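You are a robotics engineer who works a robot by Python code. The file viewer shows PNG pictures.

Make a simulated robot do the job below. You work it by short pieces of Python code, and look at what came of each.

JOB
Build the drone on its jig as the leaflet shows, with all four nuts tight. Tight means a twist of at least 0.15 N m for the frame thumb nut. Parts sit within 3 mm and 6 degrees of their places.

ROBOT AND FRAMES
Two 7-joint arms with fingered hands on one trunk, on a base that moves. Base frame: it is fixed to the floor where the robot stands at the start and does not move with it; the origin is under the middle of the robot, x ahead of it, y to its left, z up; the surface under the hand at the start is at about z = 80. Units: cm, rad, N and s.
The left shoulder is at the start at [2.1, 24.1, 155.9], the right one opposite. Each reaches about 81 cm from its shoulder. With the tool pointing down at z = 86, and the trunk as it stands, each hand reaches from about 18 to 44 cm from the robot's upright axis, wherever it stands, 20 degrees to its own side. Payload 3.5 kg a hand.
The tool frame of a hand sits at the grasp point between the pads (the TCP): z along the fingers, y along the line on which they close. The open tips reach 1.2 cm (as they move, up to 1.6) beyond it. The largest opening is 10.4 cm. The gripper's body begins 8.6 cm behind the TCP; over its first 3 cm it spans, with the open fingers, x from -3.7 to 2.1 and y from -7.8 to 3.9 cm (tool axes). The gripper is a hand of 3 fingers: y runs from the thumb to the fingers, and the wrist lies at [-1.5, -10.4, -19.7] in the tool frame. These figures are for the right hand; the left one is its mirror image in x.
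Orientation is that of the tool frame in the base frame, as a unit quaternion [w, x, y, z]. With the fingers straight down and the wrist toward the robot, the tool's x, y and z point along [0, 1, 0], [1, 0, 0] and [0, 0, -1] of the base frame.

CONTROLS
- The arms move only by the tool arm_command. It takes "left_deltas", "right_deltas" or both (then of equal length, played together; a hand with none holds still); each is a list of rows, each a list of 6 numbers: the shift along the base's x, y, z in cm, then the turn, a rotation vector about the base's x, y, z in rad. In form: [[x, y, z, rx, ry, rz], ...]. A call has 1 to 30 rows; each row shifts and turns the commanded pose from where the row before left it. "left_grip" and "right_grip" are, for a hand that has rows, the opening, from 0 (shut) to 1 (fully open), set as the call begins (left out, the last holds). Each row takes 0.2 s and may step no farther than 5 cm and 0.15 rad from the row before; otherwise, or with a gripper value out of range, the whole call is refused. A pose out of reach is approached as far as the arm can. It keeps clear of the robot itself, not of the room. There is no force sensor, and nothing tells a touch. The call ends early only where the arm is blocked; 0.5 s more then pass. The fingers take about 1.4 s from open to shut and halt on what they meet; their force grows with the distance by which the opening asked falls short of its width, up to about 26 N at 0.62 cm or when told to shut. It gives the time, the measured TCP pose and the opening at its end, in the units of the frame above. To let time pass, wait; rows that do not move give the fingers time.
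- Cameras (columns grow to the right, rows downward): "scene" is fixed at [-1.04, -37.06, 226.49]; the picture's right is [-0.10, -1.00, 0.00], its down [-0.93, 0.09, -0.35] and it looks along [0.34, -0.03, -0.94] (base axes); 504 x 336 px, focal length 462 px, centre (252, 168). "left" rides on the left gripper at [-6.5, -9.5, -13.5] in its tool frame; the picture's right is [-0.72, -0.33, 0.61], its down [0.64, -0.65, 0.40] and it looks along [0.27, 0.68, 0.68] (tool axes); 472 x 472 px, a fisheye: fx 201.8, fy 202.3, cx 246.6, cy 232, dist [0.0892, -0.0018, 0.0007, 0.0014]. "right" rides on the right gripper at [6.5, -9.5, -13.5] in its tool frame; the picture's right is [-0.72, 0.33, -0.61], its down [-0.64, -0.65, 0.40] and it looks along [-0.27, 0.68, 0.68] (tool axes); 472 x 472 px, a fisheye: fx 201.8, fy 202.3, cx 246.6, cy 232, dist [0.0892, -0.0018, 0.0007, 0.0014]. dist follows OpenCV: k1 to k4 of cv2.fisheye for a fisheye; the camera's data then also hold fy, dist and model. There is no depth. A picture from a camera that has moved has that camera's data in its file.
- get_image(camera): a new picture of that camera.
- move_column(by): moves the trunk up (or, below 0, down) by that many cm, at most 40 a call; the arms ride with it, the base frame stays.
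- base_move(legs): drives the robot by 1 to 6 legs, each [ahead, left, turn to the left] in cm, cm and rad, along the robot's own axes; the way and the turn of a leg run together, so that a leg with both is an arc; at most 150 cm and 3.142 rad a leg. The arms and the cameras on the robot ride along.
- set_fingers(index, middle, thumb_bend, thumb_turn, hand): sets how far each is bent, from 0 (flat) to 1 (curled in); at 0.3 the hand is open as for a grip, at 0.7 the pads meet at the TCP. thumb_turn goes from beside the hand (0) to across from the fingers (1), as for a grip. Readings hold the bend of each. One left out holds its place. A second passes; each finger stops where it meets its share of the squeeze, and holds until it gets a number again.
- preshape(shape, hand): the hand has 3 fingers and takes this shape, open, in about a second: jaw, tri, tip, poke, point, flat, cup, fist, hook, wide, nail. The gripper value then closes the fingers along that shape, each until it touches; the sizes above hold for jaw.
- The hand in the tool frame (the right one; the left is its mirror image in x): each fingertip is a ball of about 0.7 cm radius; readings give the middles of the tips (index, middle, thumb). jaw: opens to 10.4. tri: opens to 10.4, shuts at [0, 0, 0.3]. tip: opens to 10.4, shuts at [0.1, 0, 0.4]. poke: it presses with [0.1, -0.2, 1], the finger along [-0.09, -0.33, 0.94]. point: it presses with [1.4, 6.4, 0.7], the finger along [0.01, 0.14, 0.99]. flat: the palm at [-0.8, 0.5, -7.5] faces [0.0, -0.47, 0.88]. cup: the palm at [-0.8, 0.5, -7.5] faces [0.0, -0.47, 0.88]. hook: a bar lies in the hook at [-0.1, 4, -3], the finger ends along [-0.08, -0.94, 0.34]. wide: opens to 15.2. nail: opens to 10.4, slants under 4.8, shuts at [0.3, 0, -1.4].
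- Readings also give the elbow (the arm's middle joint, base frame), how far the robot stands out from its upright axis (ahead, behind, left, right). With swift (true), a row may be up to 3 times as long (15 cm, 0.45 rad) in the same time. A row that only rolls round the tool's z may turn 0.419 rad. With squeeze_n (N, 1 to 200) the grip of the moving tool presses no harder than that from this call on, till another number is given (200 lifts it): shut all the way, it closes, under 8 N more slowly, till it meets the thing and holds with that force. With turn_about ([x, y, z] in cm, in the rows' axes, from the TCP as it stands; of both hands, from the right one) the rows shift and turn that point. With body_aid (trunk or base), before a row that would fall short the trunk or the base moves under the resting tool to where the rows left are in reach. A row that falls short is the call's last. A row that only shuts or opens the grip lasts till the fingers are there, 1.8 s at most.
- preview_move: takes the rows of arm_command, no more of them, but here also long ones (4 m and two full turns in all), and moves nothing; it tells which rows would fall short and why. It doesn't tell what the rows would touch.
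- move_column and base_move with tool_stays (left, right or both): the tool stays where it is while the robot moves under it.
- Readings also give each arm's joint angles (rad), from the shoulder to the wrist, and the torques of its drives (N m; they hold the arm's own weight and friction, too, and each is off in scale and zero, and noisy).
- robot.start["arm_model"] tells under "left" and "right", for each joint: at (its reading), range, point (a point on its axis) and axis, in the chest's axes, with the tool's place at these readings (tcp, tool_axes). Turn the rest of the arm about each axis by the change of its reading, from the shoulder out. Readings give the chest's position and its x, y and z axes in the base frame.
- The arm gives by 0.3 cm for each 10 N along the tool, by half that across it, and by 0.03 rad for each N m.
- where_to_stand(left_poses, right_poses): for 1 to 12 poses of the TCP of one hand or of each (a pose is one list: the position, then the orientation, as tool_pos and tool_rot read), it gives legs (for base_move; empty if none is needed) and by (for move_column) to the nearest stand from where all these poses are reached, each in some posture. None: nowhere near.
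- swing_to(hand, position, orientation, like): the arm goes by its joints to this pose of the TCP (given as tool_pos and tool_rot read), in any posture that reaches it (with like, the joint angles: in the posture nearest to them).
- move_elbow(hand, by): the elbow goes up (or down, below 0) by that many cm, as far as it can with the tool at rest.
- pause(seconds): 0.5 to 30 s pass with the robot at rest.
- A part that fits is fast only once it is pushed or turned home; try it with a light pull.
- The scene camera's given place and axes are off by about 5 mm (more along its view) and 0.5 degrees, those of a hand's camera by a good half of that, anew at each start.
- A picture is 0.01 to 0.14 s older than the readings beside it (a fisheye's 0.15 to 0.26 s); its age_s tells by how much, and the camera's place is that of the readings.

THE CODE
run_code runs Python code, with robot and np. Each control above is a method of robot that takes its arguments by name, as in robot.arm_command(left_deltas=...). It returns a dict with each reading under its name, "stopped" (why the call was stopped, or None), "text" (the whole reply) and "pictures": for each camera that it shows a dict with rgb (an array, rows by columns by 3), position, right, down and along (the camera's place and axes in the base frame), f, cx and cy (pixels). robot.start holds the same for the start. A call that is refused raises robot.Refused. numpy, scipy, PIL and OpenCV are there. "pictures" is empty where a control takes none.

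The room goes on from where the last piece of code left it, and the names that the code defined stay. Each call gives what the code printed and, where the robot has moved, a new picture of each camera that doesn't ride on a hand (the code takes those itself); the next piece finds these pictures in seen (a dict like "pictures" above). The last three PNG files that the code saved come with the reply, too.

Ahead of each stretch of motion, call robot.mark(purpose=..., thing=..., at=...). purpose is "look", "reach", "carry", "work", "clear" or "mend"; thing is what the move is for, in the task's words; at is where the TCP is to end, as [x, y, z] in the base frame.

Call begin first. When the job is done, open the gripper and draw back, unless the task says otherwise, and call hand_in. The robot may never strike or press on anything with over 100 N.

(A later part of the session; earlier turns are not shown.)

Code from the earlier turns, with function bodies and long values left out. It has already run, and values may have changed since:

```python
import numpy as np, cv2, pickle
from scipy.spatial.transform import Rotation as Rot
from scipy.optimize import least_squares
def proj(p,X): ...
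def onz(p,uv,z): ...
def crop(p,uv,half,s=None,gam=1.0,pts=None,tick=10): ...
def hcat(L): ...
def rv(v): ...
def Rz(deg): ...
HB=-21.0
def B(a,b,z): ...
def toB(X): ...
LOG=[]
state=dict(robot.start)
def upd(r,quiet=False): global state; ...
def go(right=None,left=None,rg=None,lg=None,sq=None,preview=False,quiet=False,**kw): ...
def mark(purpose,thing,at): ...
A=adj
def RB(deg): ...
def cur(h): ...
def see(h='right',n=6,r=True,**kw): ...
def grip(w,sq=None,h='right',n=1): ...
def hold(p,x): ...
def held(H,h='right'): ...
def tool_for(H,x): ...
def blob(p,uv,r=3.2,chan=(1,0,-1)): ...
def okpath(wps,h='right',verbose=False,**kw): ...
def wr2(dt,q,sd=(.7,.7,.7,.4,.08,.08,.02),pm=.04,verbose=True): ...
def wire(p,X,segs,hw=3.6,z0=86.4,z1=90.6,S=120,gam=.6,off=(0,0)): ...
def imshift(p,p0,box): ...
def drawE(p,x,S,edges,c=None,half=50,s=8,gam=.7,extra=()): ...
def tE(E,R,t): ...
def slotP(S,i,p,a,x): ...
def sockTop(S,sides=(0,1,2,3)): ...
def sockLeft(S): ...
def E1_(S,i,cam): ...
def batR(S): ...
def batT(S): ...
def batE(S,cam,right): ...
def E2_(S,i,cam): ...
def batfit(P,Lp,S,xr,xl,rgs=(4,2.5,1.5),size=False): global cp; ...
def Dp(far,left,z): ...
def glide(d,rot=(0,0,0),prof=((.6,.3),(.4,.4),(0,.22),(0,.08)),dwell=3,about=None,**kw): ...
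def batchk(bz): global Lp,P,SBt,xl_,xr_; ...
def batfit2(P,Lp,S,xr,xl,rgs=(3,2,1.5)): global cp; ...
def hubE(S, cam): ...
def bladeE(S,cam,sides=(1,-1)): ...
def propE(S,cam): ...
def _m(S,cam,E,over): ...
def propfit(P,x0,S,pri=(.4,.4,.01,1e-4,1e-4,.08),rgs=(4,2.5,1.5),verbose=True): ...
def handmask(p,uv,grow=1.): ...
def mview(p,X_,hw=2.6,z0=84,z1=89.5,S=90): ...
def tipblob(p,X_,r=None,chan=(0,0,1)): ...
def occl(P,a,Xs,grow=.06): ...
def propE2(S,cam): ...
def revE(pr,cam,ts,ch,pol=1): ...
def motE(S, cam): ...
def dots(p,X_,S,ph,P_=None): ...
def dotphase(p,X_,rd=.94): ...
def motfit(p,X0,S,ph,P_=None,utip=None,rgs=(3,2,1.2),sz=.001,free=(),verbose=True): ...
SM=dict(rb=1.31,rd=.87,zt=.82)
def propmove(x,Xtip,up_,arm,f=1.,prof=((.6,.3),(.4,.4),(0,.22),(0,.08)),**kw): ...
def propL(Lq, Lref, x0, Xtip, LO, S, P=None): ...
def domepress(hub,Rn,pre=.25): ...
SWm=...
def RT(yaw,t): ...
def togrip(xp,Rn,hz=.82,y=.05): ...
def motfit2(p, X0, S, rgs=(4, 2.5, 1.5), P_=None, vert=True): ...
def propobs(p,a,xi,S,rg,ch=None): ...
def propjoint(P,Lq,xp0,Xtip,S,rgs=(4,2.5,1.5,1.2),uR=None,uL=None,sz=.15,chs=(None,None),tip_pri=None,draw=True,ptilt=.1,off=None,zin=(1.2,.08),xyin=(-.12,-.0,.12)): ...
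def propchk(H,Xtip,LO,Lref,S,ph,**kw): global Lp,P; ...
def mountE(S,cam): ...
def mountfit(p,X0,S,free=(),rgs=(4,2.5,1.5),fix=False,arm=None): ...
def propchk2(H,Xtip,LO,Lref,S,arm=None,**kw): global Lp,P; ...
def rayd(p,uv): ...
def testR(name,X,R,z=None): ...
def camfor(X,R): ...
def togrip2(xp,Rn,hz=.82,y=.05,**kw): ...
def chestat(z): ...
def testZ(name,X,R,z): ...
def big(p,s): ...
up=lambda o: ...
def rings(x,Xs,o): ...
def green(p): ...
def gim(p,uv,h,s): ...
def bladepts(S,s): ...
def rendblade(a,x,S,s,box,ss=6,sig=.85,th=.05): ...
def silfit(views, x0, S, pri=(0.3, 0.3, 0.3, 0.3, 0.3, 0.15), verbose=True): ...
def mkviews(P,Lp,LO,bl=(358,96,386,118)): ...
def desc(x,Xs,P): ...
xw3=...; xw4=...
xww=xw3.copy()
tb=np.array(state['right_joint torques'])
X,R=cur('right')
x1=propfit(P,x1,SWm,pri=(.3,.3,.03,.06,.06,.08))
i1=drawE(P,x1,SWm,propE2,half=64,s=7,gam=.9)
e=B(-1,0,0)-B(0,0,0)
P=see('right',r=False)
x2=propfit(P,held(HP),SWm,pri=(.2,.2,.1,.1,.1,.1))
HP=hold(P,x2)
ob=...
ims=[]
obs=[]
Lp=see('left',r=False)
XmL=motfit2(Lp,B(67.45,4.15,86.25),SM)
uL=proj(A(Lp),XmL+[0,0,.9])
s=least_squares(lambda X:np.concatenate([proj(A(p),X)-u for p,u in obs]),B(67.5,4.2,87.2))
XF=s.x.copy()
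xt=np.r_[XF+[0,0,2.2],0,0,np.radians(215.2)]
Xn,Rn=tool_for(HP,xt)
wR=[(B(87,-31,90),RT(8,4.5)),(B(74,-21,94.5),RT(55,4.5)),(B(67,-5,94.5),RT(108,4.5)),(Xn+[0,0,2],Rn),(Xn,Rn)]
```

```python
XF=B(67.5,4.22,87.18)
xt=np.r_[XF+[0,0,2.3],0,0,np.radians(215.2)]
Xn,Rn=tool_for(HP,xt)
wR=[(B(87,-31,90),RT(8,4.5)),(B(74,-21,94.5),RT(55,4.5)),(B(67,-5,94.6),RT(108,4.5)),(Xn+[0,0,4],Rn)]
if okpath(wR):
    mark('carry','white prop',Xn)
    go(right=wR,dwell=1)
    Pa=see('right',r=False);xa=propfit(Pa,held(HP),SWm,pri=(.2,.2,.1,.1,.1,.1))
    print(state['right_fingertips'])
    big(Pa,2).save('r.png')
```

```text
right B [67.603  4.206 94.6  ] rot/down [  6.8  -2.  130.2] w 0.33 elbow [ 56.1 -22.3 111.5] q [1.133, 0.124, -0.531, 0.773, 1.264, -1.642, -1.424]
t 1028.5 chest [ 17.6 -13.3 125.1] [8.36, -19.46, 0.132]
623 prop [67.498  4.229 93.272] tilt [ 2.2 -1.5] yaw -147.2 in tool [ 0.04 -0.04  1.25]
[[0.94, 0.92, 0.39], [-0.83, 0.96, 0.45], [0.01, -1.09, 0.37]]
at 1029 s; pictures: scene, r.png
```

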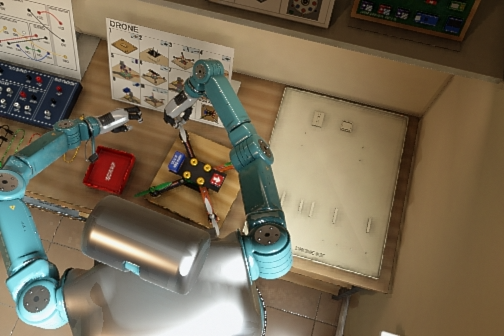

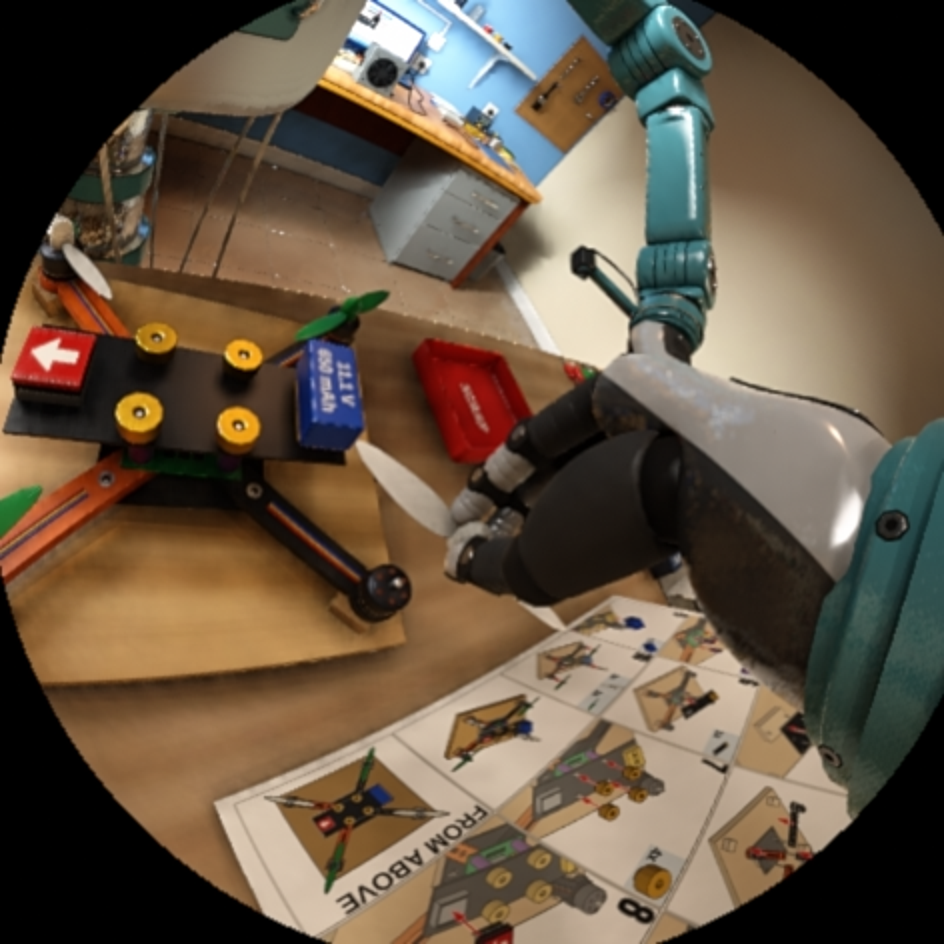

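```python
HP=hold(Pa,xa)
r=upd(robot.move_column(by=-4,tool_stays='left'))
P=see('right',r=False);Lp=see('left',r=False)
print(toB(cur('right')[0]),state['right_fingertips'],state['right_joint angles'])
uRa=tipblob(Pa,XF);uR=tipblob(P,XF);print(toB(onz(A(Pa),uRa,87.18)),toB(onz(A(P),uR,87.18)))
X0=XF-[0,0,.82];ph=dotphase(P,X0);Xm,_,ph=motfit(P,X0,SM,ph,P)
i1=crop(A(P),uR,26,s=16,gam=.6,pts=list(motfit.pts)+[uR,proj(A(P),Xm+[0,0,.82])])
XmL=motfit2(Lp,XF-[0,0,.9],SM);uL=proj(A(Lp),XmL+[0,0,.9]);LO=(XmL+[0,0,.9])-XF;print('LO',toB(LO))
hcat([i1,crop(A(Lp),uL,18,s=23,gam=.7,pts=list(motfit2.pts)+[uL])]).save('b.png')
x3,XT3,LO3=propjoint(P,Lp,held(HP),XF,SWm,uR=uR,uL=uL,off=LO,xyin=(0,-.02,.12),zin=(1.22,.08))
```

```text
[67.591  4.223 90.616] [[0.94, 0.92, 0.39], [-0.83, 0.96, 0.45], [0.01, -1.09, 0.37]] [1.086, 0.094, -0.386, 0.887, 1.129, -1.719, -1.391]
[67.418  4.315 87.18 ] [67.653  5.294 87.18 ]
624 motor [67.41   4.524 86.36 ] {} edges 29 dots 3 ph 17.3 med 0.45
625 motor [67.614  4.332 86.303] 38 med 0.15
LO [0.114 0.112 0.023]
hub-tip [-0.15 -0.75  1.87] sd [0.03 0.04 0.03] tilt [ 0.6 -2.6] yaw -147.4 grip pt in tool [0.04 0.03 0.43] tip [67.7   5.01 87.51] loff [-0.53 -0.21 -0.01] n [53, 39] cost 34
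at 1030 s; pictures: scene, b.png, a.png
```

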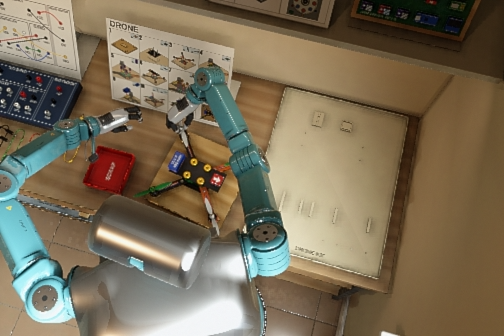

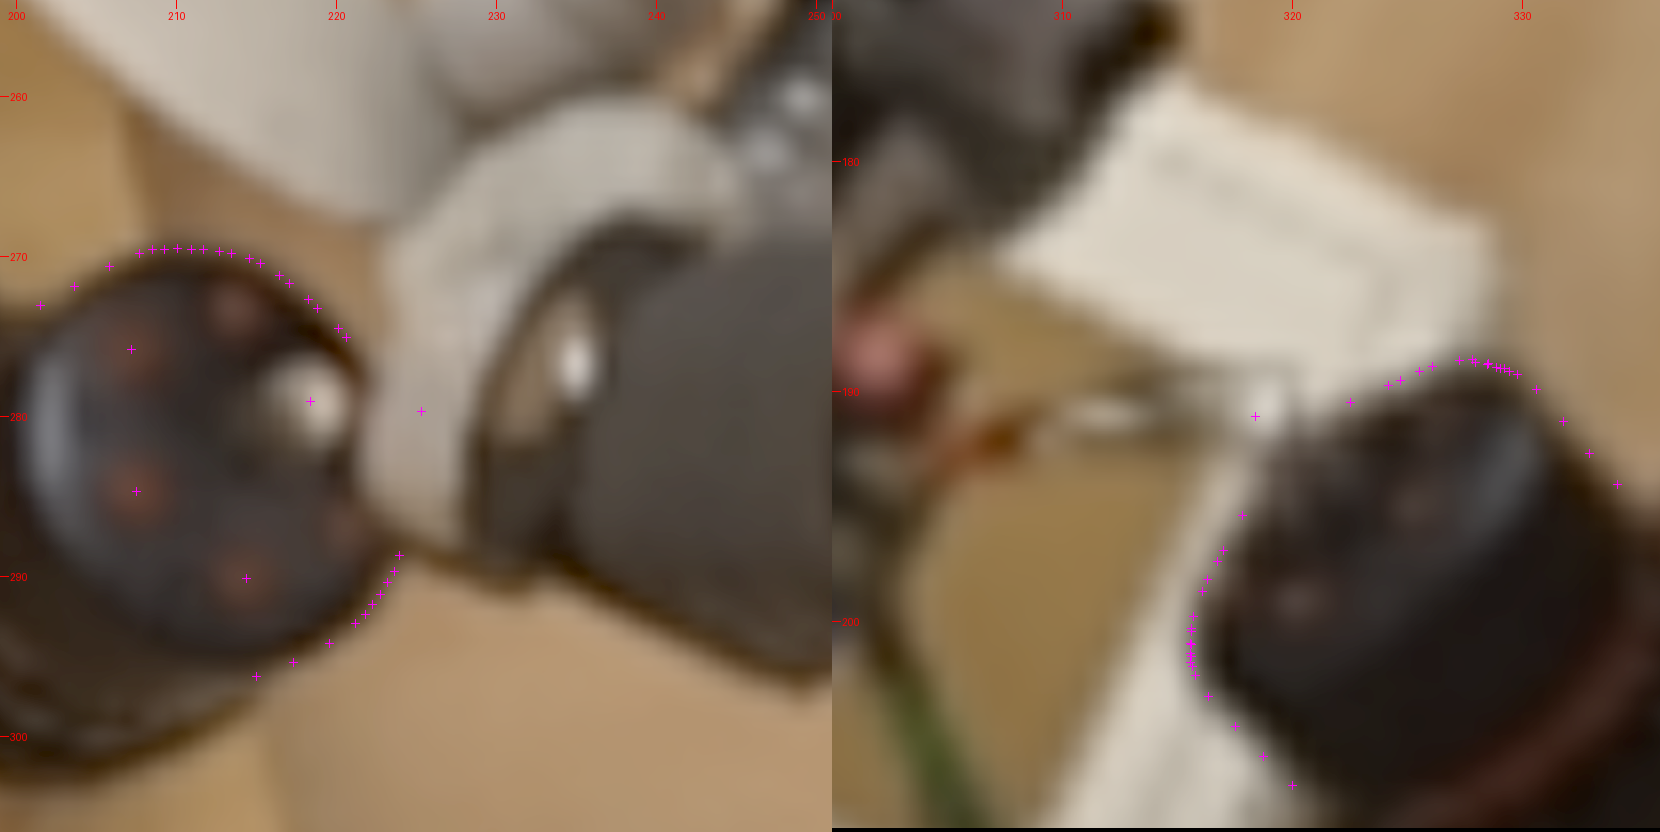

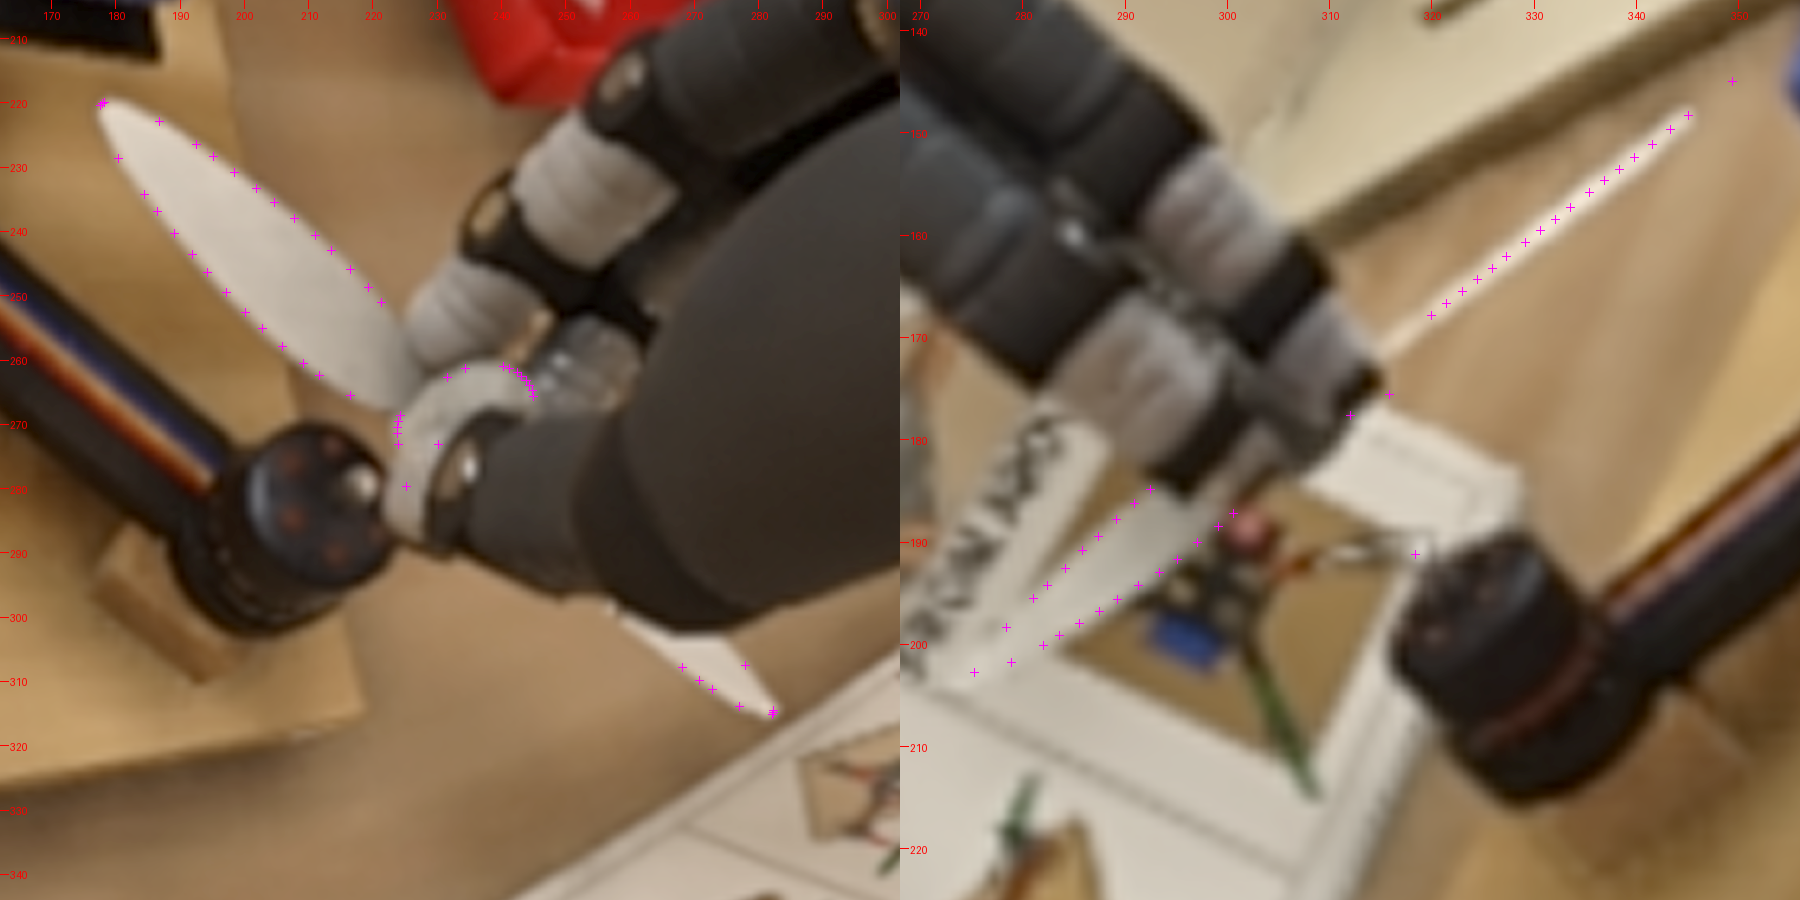

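```python
uR=blob(P,(218.6,279.2),r=2.6,chan=(0,0,1));uRm=proj(A(P),Xm+[0,0,.82]);print(uR,uRm,toB(onz(A(P),uR,87.18)))
uRR=(uR+uRm)/2
x3,XT3,LO3=propjoint(P,Lp,held(HP),XF,SWm,uR=uRR,uL=uL,off=LO,xyin=(0,-.02,.12),zin=(1.22,.08),draw=False)
x3,XT3,LO3=propjoint(P,Lp,x3,XF,SWm,uR=uRR,uL=uL,off=LO,xyin=(0,-.02,.12),zin=(1.22,.08))
print(desc(x3,XT3,P))
wire(Lp,XT3+LO3,rings(x3,XT3,LO3),hw=7,z0=84.5,z1=93,S=100).save('b.png')
```

```text
[218.901 279.065] [218.422 279.08 ] [67.421  4.578 87.18 ]
hub-tip [ 0.1  -0.18  2.06] sd [0.03 0.04 0.04] tilt [ 1.3 -2.3] yaw -147.4 grip pt in tool [0.04 0.03 0.42] tip [67.44  4.44 87.32] loff [ 0.02  0.05 -0.02] n [53, 41] cost 16
hub-tip [ 0.1  -0.18  2.06] sd [0.03 0.04 0.04] tilt [ 1.3 -2.3] yaw -147.4 grip pt in tool [0.04 0.03 0.42] tip [67.44  4.44 87.32] loff [ 0.02  0.05 -0.02] n [53, 41] cost 16
hub-tip [ 0.1  -0.18  2.06] roll 0.2 pitch 2.6 yaw -147.4 in tool: bottom [-0.   -0.06  1.23] mid [0.04 0.03 0.42]
at 1030 s; pictures: a.png, b.png
```

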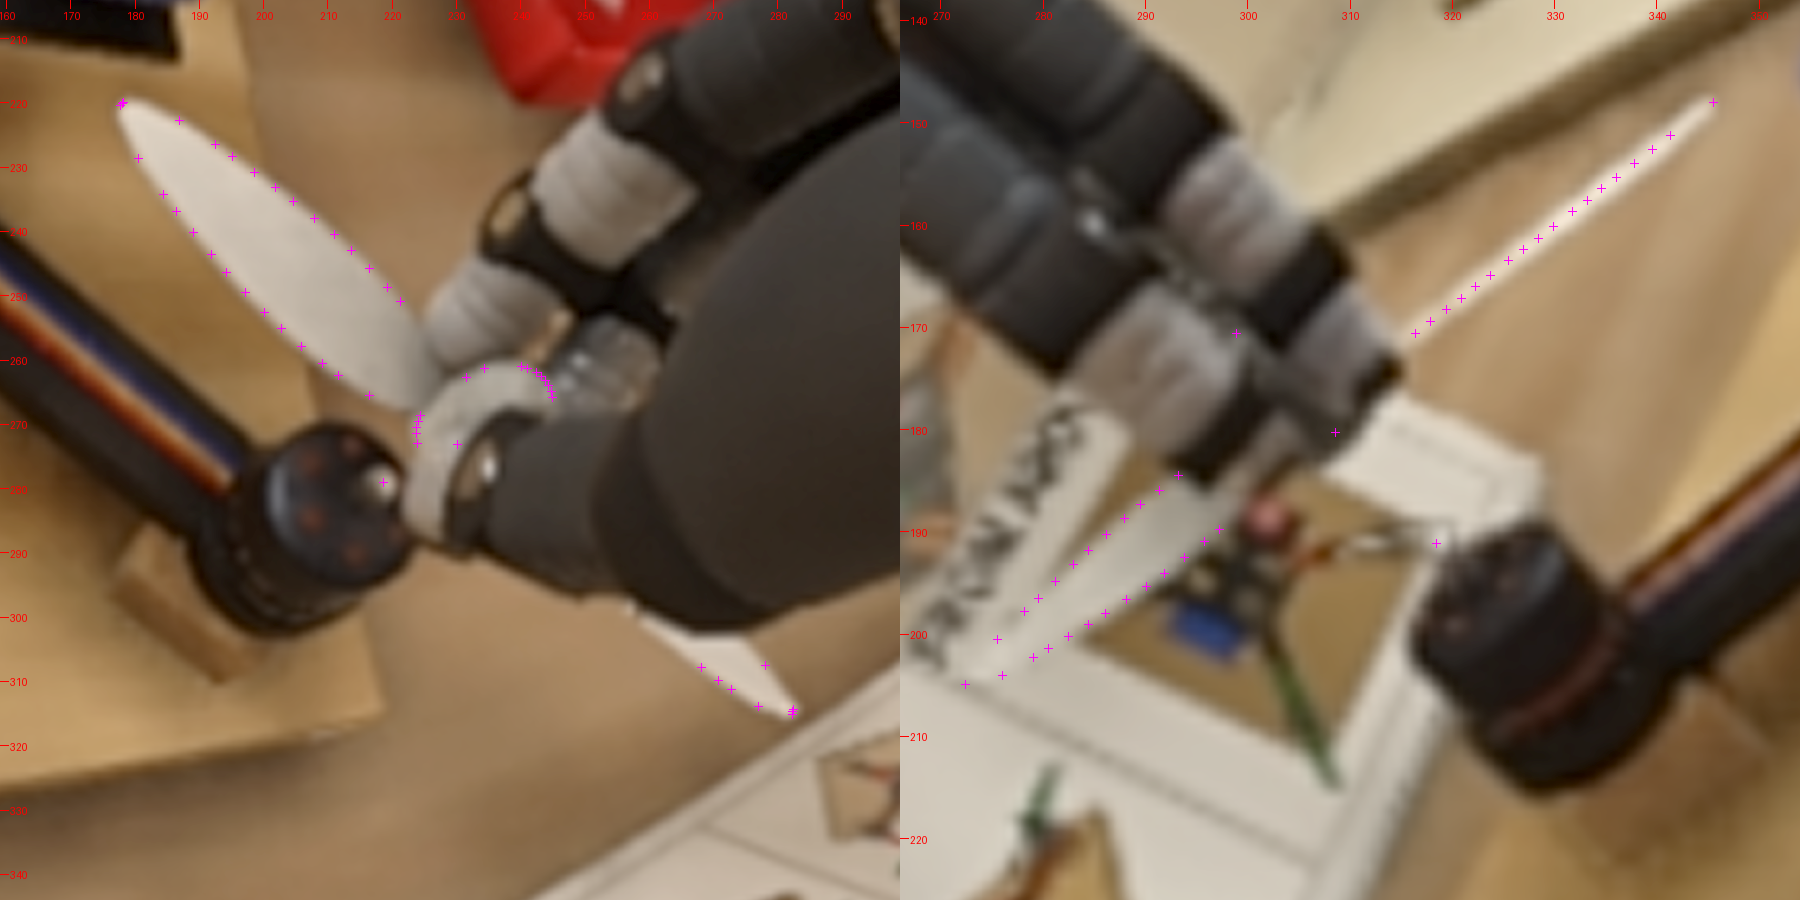

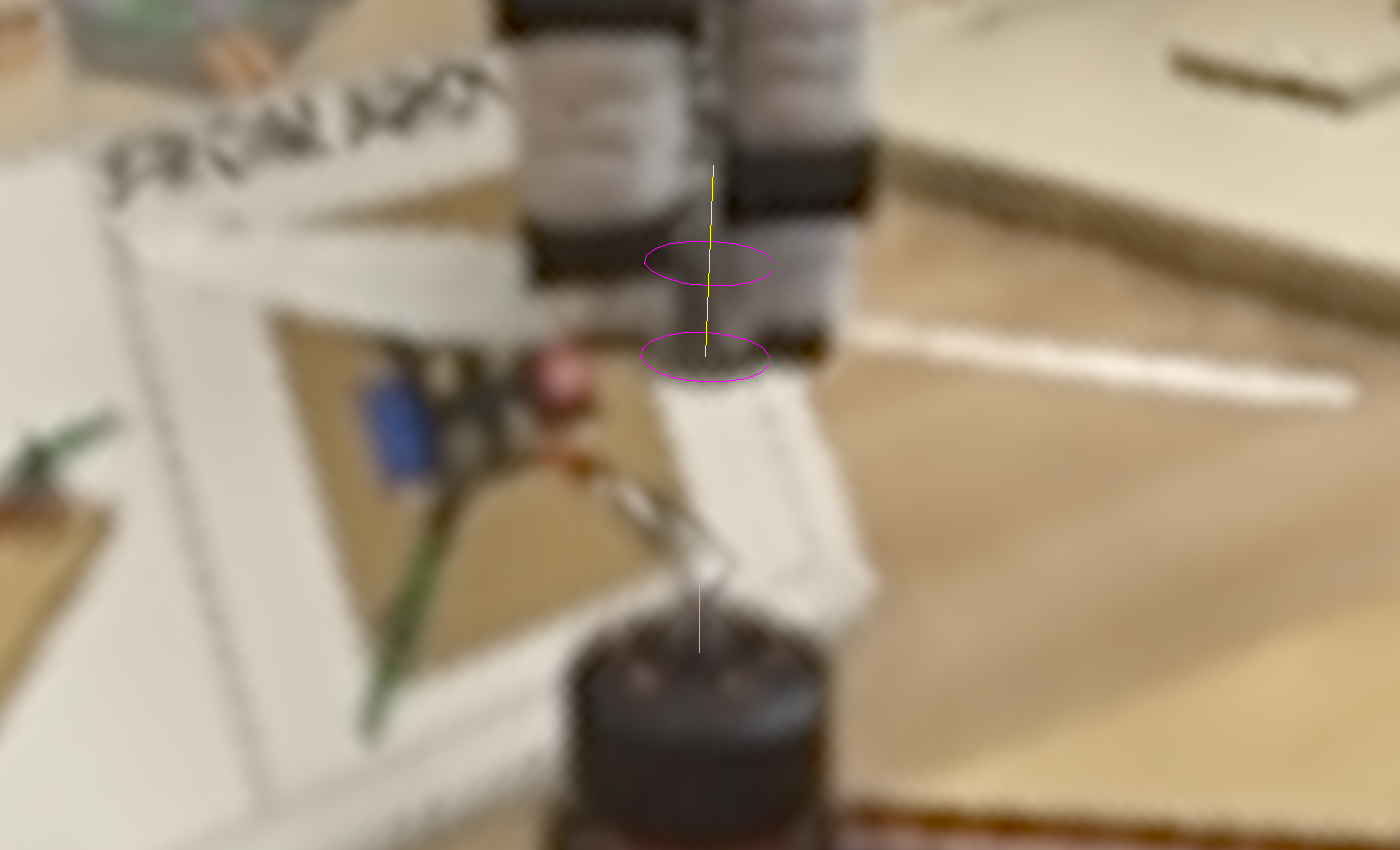

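```python
HP=hold(P,x3);XF=XT3;LO=LO3
LrefF=(Lp,uL,(314,196,340,218));PF=P;phF=ph
propmove(x3,XF,.42,35.3,f=.95)
tb=np.array(state['right_joint torques'])
def chkFL():
    global P,Lp
    P=see('right',r=False);Lp=see('left',r=False)
    sh=imshift(Lp,LrefF[0],LrefF[2]);print('left shift',sh.round(2))
    Xm,_,ph=motfit(P,XF-[0,0,.82],SM,phF,P);mp=list(motfit.pts)
    uR=proj(A(P),Xm+[0,0,.82])+(uRR-uRm)
    out=propjoint(P,Lp,held(HP),XF,SWm,uR=uR,uL=uL+sh[:2],off=LO,xyin=(0.03,.02,.12),zin=(1.23,.08))
    print(desc(out[0],out[1],P),state['right_fingertips'])
    hcat([crop(A(P),uR,26,s=14,gam=.6,pts=mp+[uR]),wire(Lp,out[1]+out[2],rings(*out),hw=4,z0=84.5,z1=91,S=112)]).save('b.png')
    return out
x4,XT4,LO4=chkFL()
```

```text
move [-0.1   0.18 -1.64] [-1.2  2.1  2.7]
left shift [ 0.24 -0.    1.  ]
626 motor [67.416  4.435 86.497] {} edges 6 dots 2 ph 18.2 med 0.57
hub-tip [ 0.   -0.    0.35] sd [0.03 0.04 0.03] tilt [ 0.3 -0.6] yaw -144.9 grip pt in tool [0.06 0.04 0.44] tip [67.42  4.46 87.32] loff [-0.05  0.08 -0.02] n [53, 39] cost 16
hub-tip [ 0.   -0.    0.35] roll 0.1 pitch 0.7 yaw -144.9 in tool: bottom [ 0.01 -0.05  1.25] mid [0.06 0.04 0.44] [[0.94, 0.92, 0.39], [-0.83, 0.96, 0.45], [0.01, -1.09, 0.37]]
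at 1031 s; pictures: scene, a.png, b.png
```

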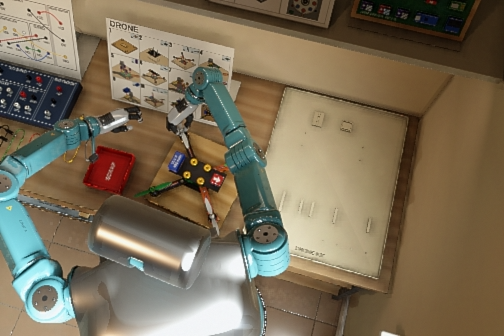

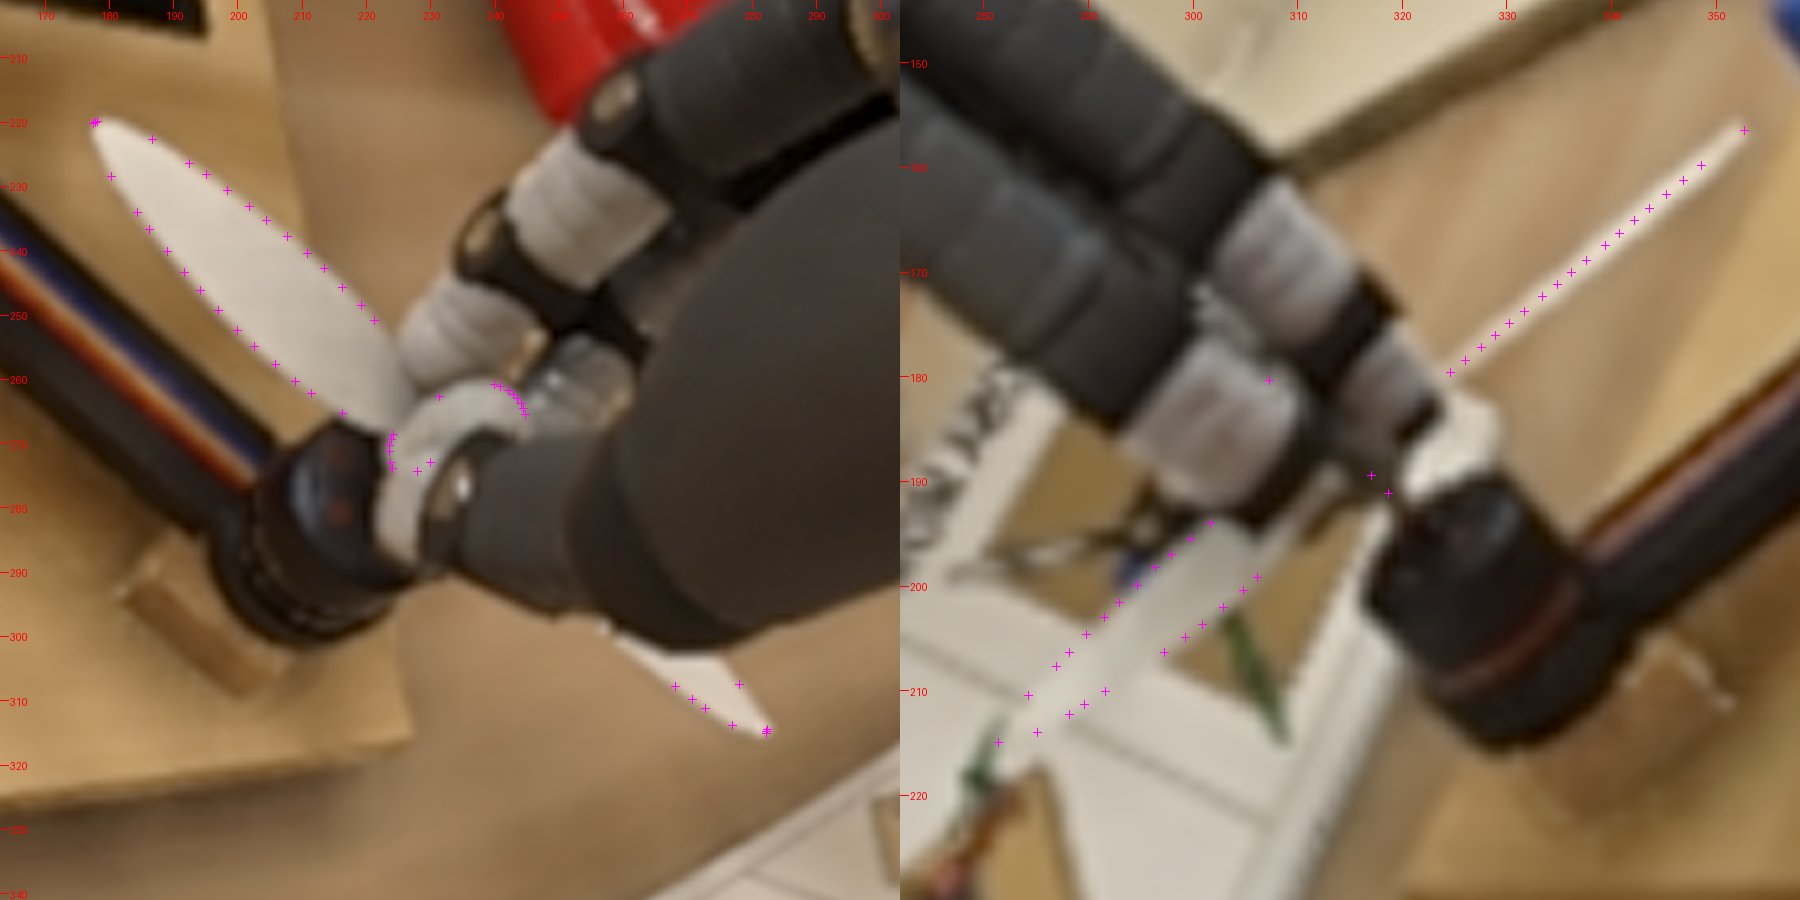

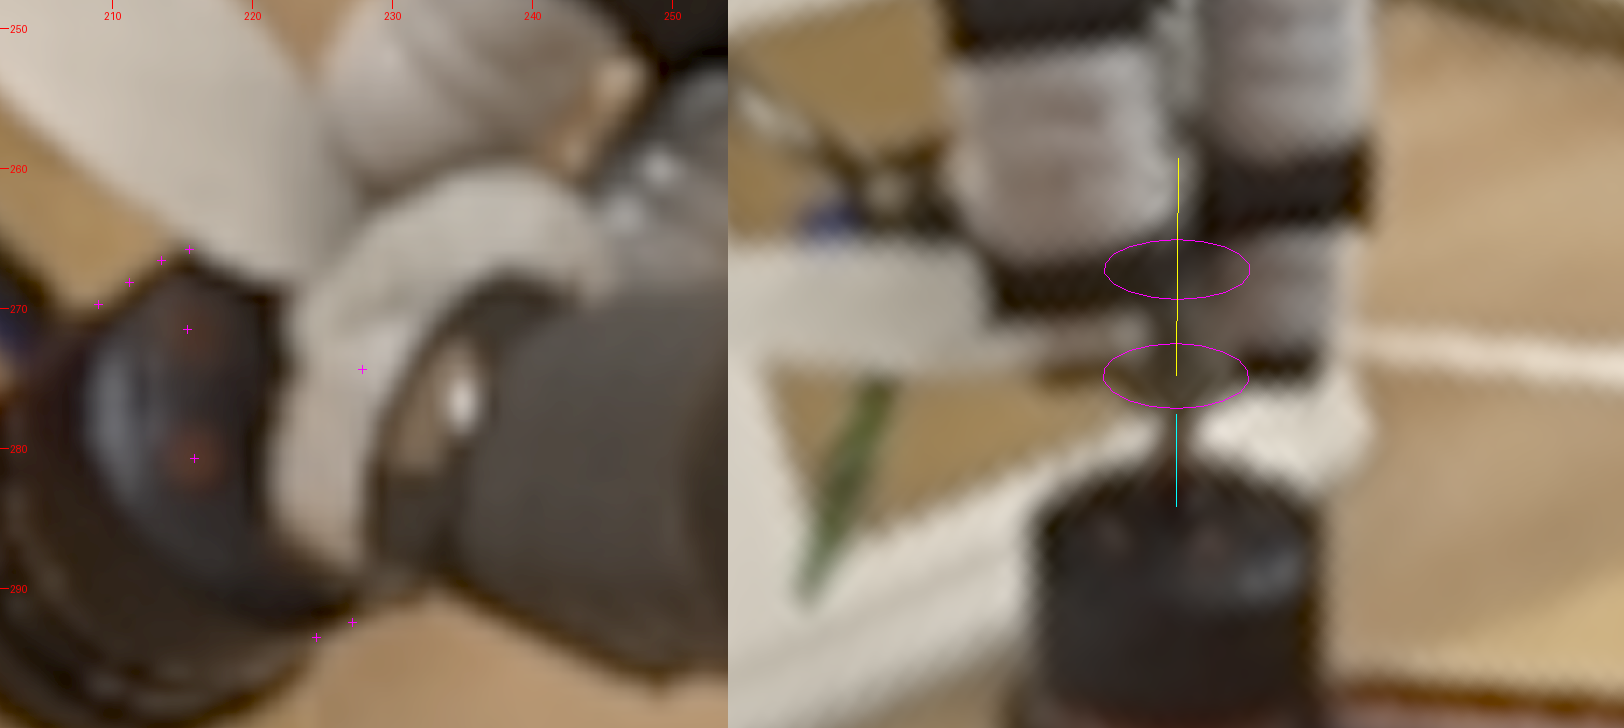

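```python
HP=hold(P,x4);XF=XT4;LO=LO4
mark('work','white prop',cur('right')[0]-[0,0,1.05])
glide(np.array([0,0,-.85]),prof=((0,.25),(0,.25),(0,.25),(0,.25)))
wr2(np.array(state['right_joint torques'])-tb,state['right_joint angles'])
x5,XT5,LO5=chkFL();print(toB(cur('right')[0]))
```

```text
F [ 0.4  0.3 -1.7] M [0.006 0.004 0.041] sdMz 0.037 res [ 0.11  0.28 -0.53 -0.12  0.02  0.   -0.  ]
left shift [0.14 0.1  1.03]
628 motor [67.49   4.389 86.496] {} edges 4 dots 1 ph 16.8 med 0.38
hub-tip [ 0.01 -0.08 -0.35] sd [0.03 0.03 0.03] tilt [-10.6  -6.8] yaw -147.5 grip pt in tool [0.06 0.09 0.43] tip [67.46  4.5  87.21] loff [-0.21  0.17  0.17] n [51, 60] cost 40
hub-tip [ 0.01 -0.08 -0.35] roll 12.6 pitch 0.0 yaw -147.5 in tool: bottom [ 0.05 -0.17  1.21] mid [0.06 0.09 0.43] [[0.77, 0.73, 0.29], [-0.8, 0.73, 0.27], [-0.03, -0.83, 0.39]]
[67.525  4.528 88.075]
at 1033 s; pictures: scene, a.png, b.png
```

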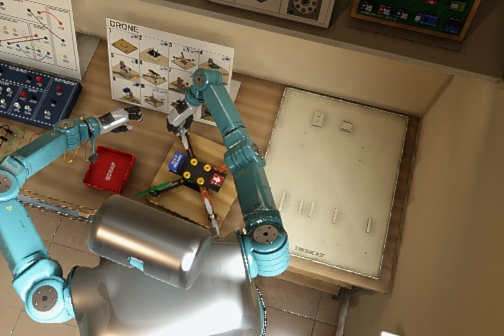

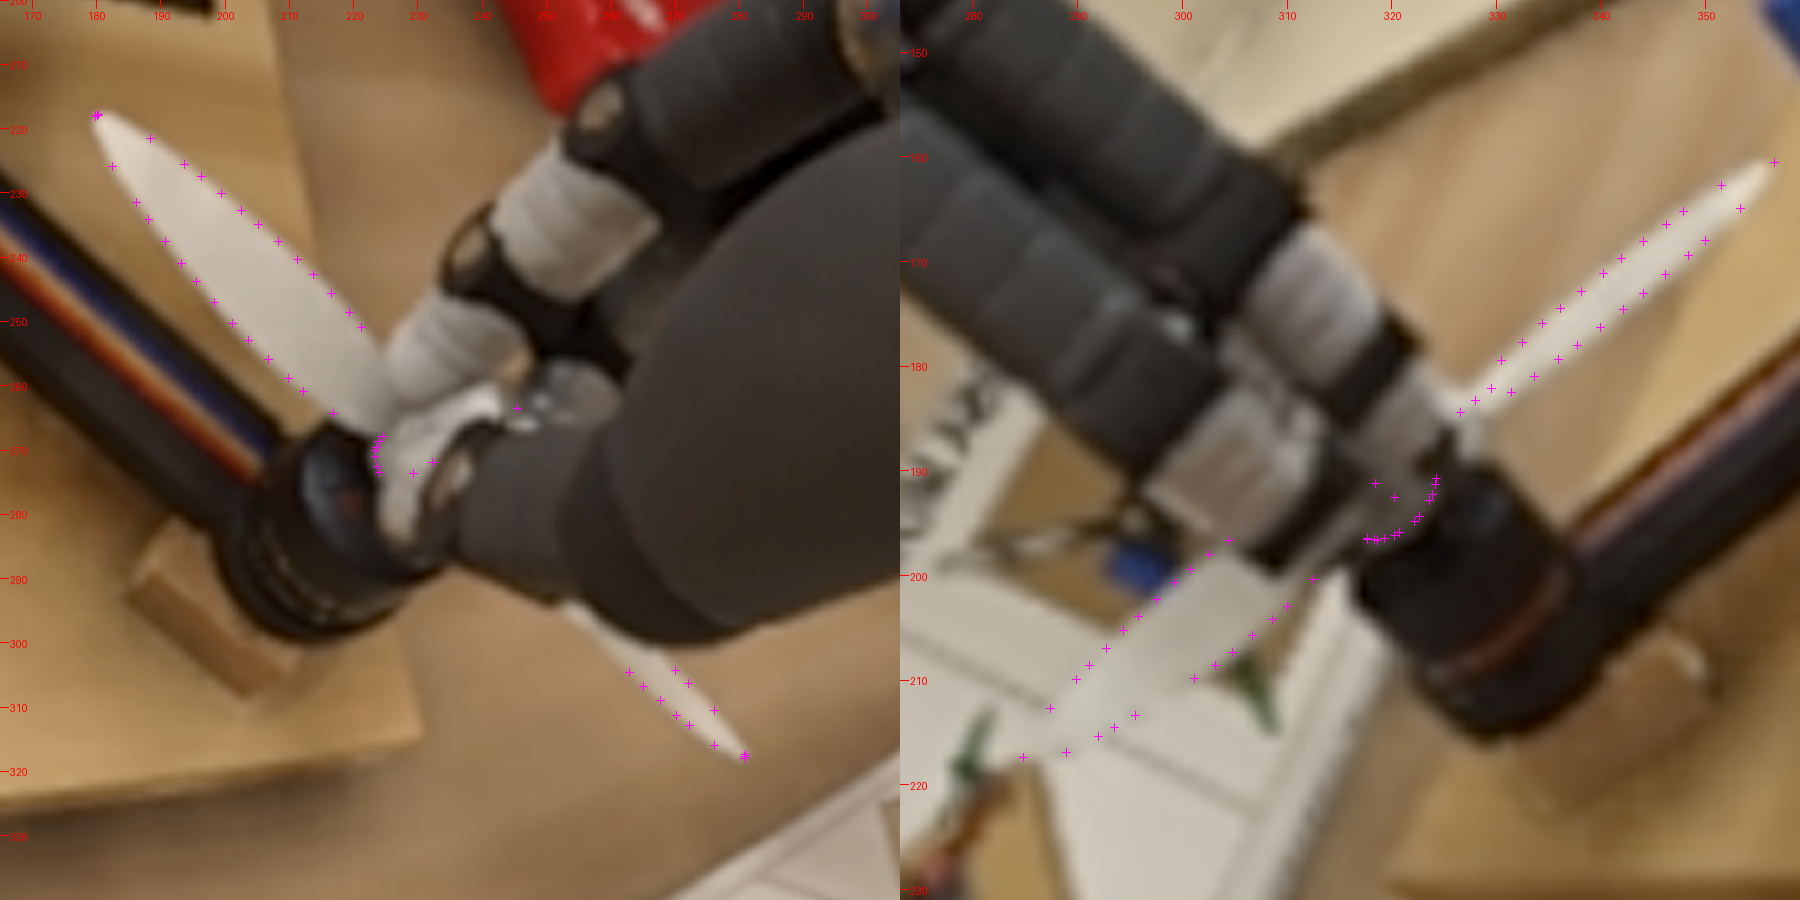

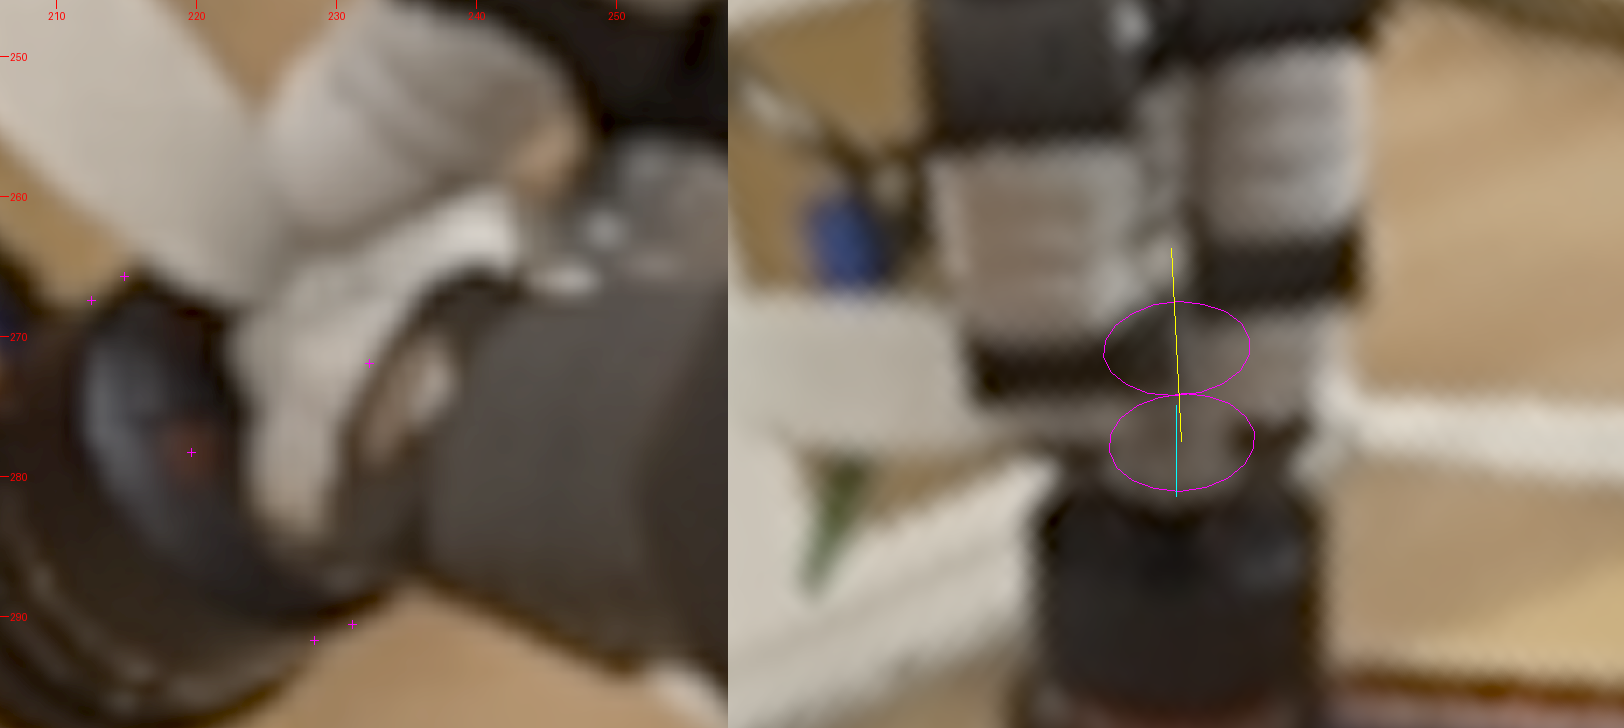

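```python
X,R=cur('right');axb=Rz(HB-147.5)@np.array([1.,0,0]);piv=XF+[0,0,-.25]
rot=Rot.from_matrix(rv([0,0,np.radians(2.3)])@rv(-np.radians(9.5)*axb)).as_rotvec()
Rn=rv(rot)@R;Xn=piv+rv(rot)@(X-piv)+[0,0,-.3]
if okpath([(Xn,Rn),(Xn-[0,0,.8],Rn)]):
    HP=hold(P,x5)
    glide(np.array([0,0,-.32]),rot=rot,prof=((.25,.05),(.3,.15),(.3,.3),(.15,.3),(0,.2)),about=piv-X)
    wr2(np.array(state['right_joint torques'])-tb,state['right_joint angles'])
    x6,XT6,LO6=chkFL();print(toB(cur('right')[0]))
```

```text
F [-0.2  0.1 -1.9] M [0.012 0.006 0.076] sdMz 0.046 res [ 0.18  0.35 -1.15 -0.28  0.03  0.   -0.  ]
left shift [0.18 0.08 1.03]
630 motor [67.583  4.24  86.496] {} edges 3 dots 0 ph 17.3 med 0.23
hub-tip [ 0.01 -0.02 -0.63] sd [0.03 0.04 0.03] tilt [-3.8 -1.6] yaw -144.3 grip pt in tool [0.06 0.06 0.39] tip [67.54  4.38 87.22] loff [-0.19  0.19  0.08] n [51, 51] cost 22
hub-tip [ 0.01 -0.02 -0.63] roll 4.0 pitch -0.9 yaw -144.3 in tool: bottom [ 0.07 -0.21  1.17] mid [0.06 0.06 0.39] [[0.88, 0.68, 0.34], [-0.87, 0.63, 0.3], [-0.03, -0.83, 0.39]]
[67.695  4.35  87.772]
at 1035 s; pictures: scene, a.png, b.png
```

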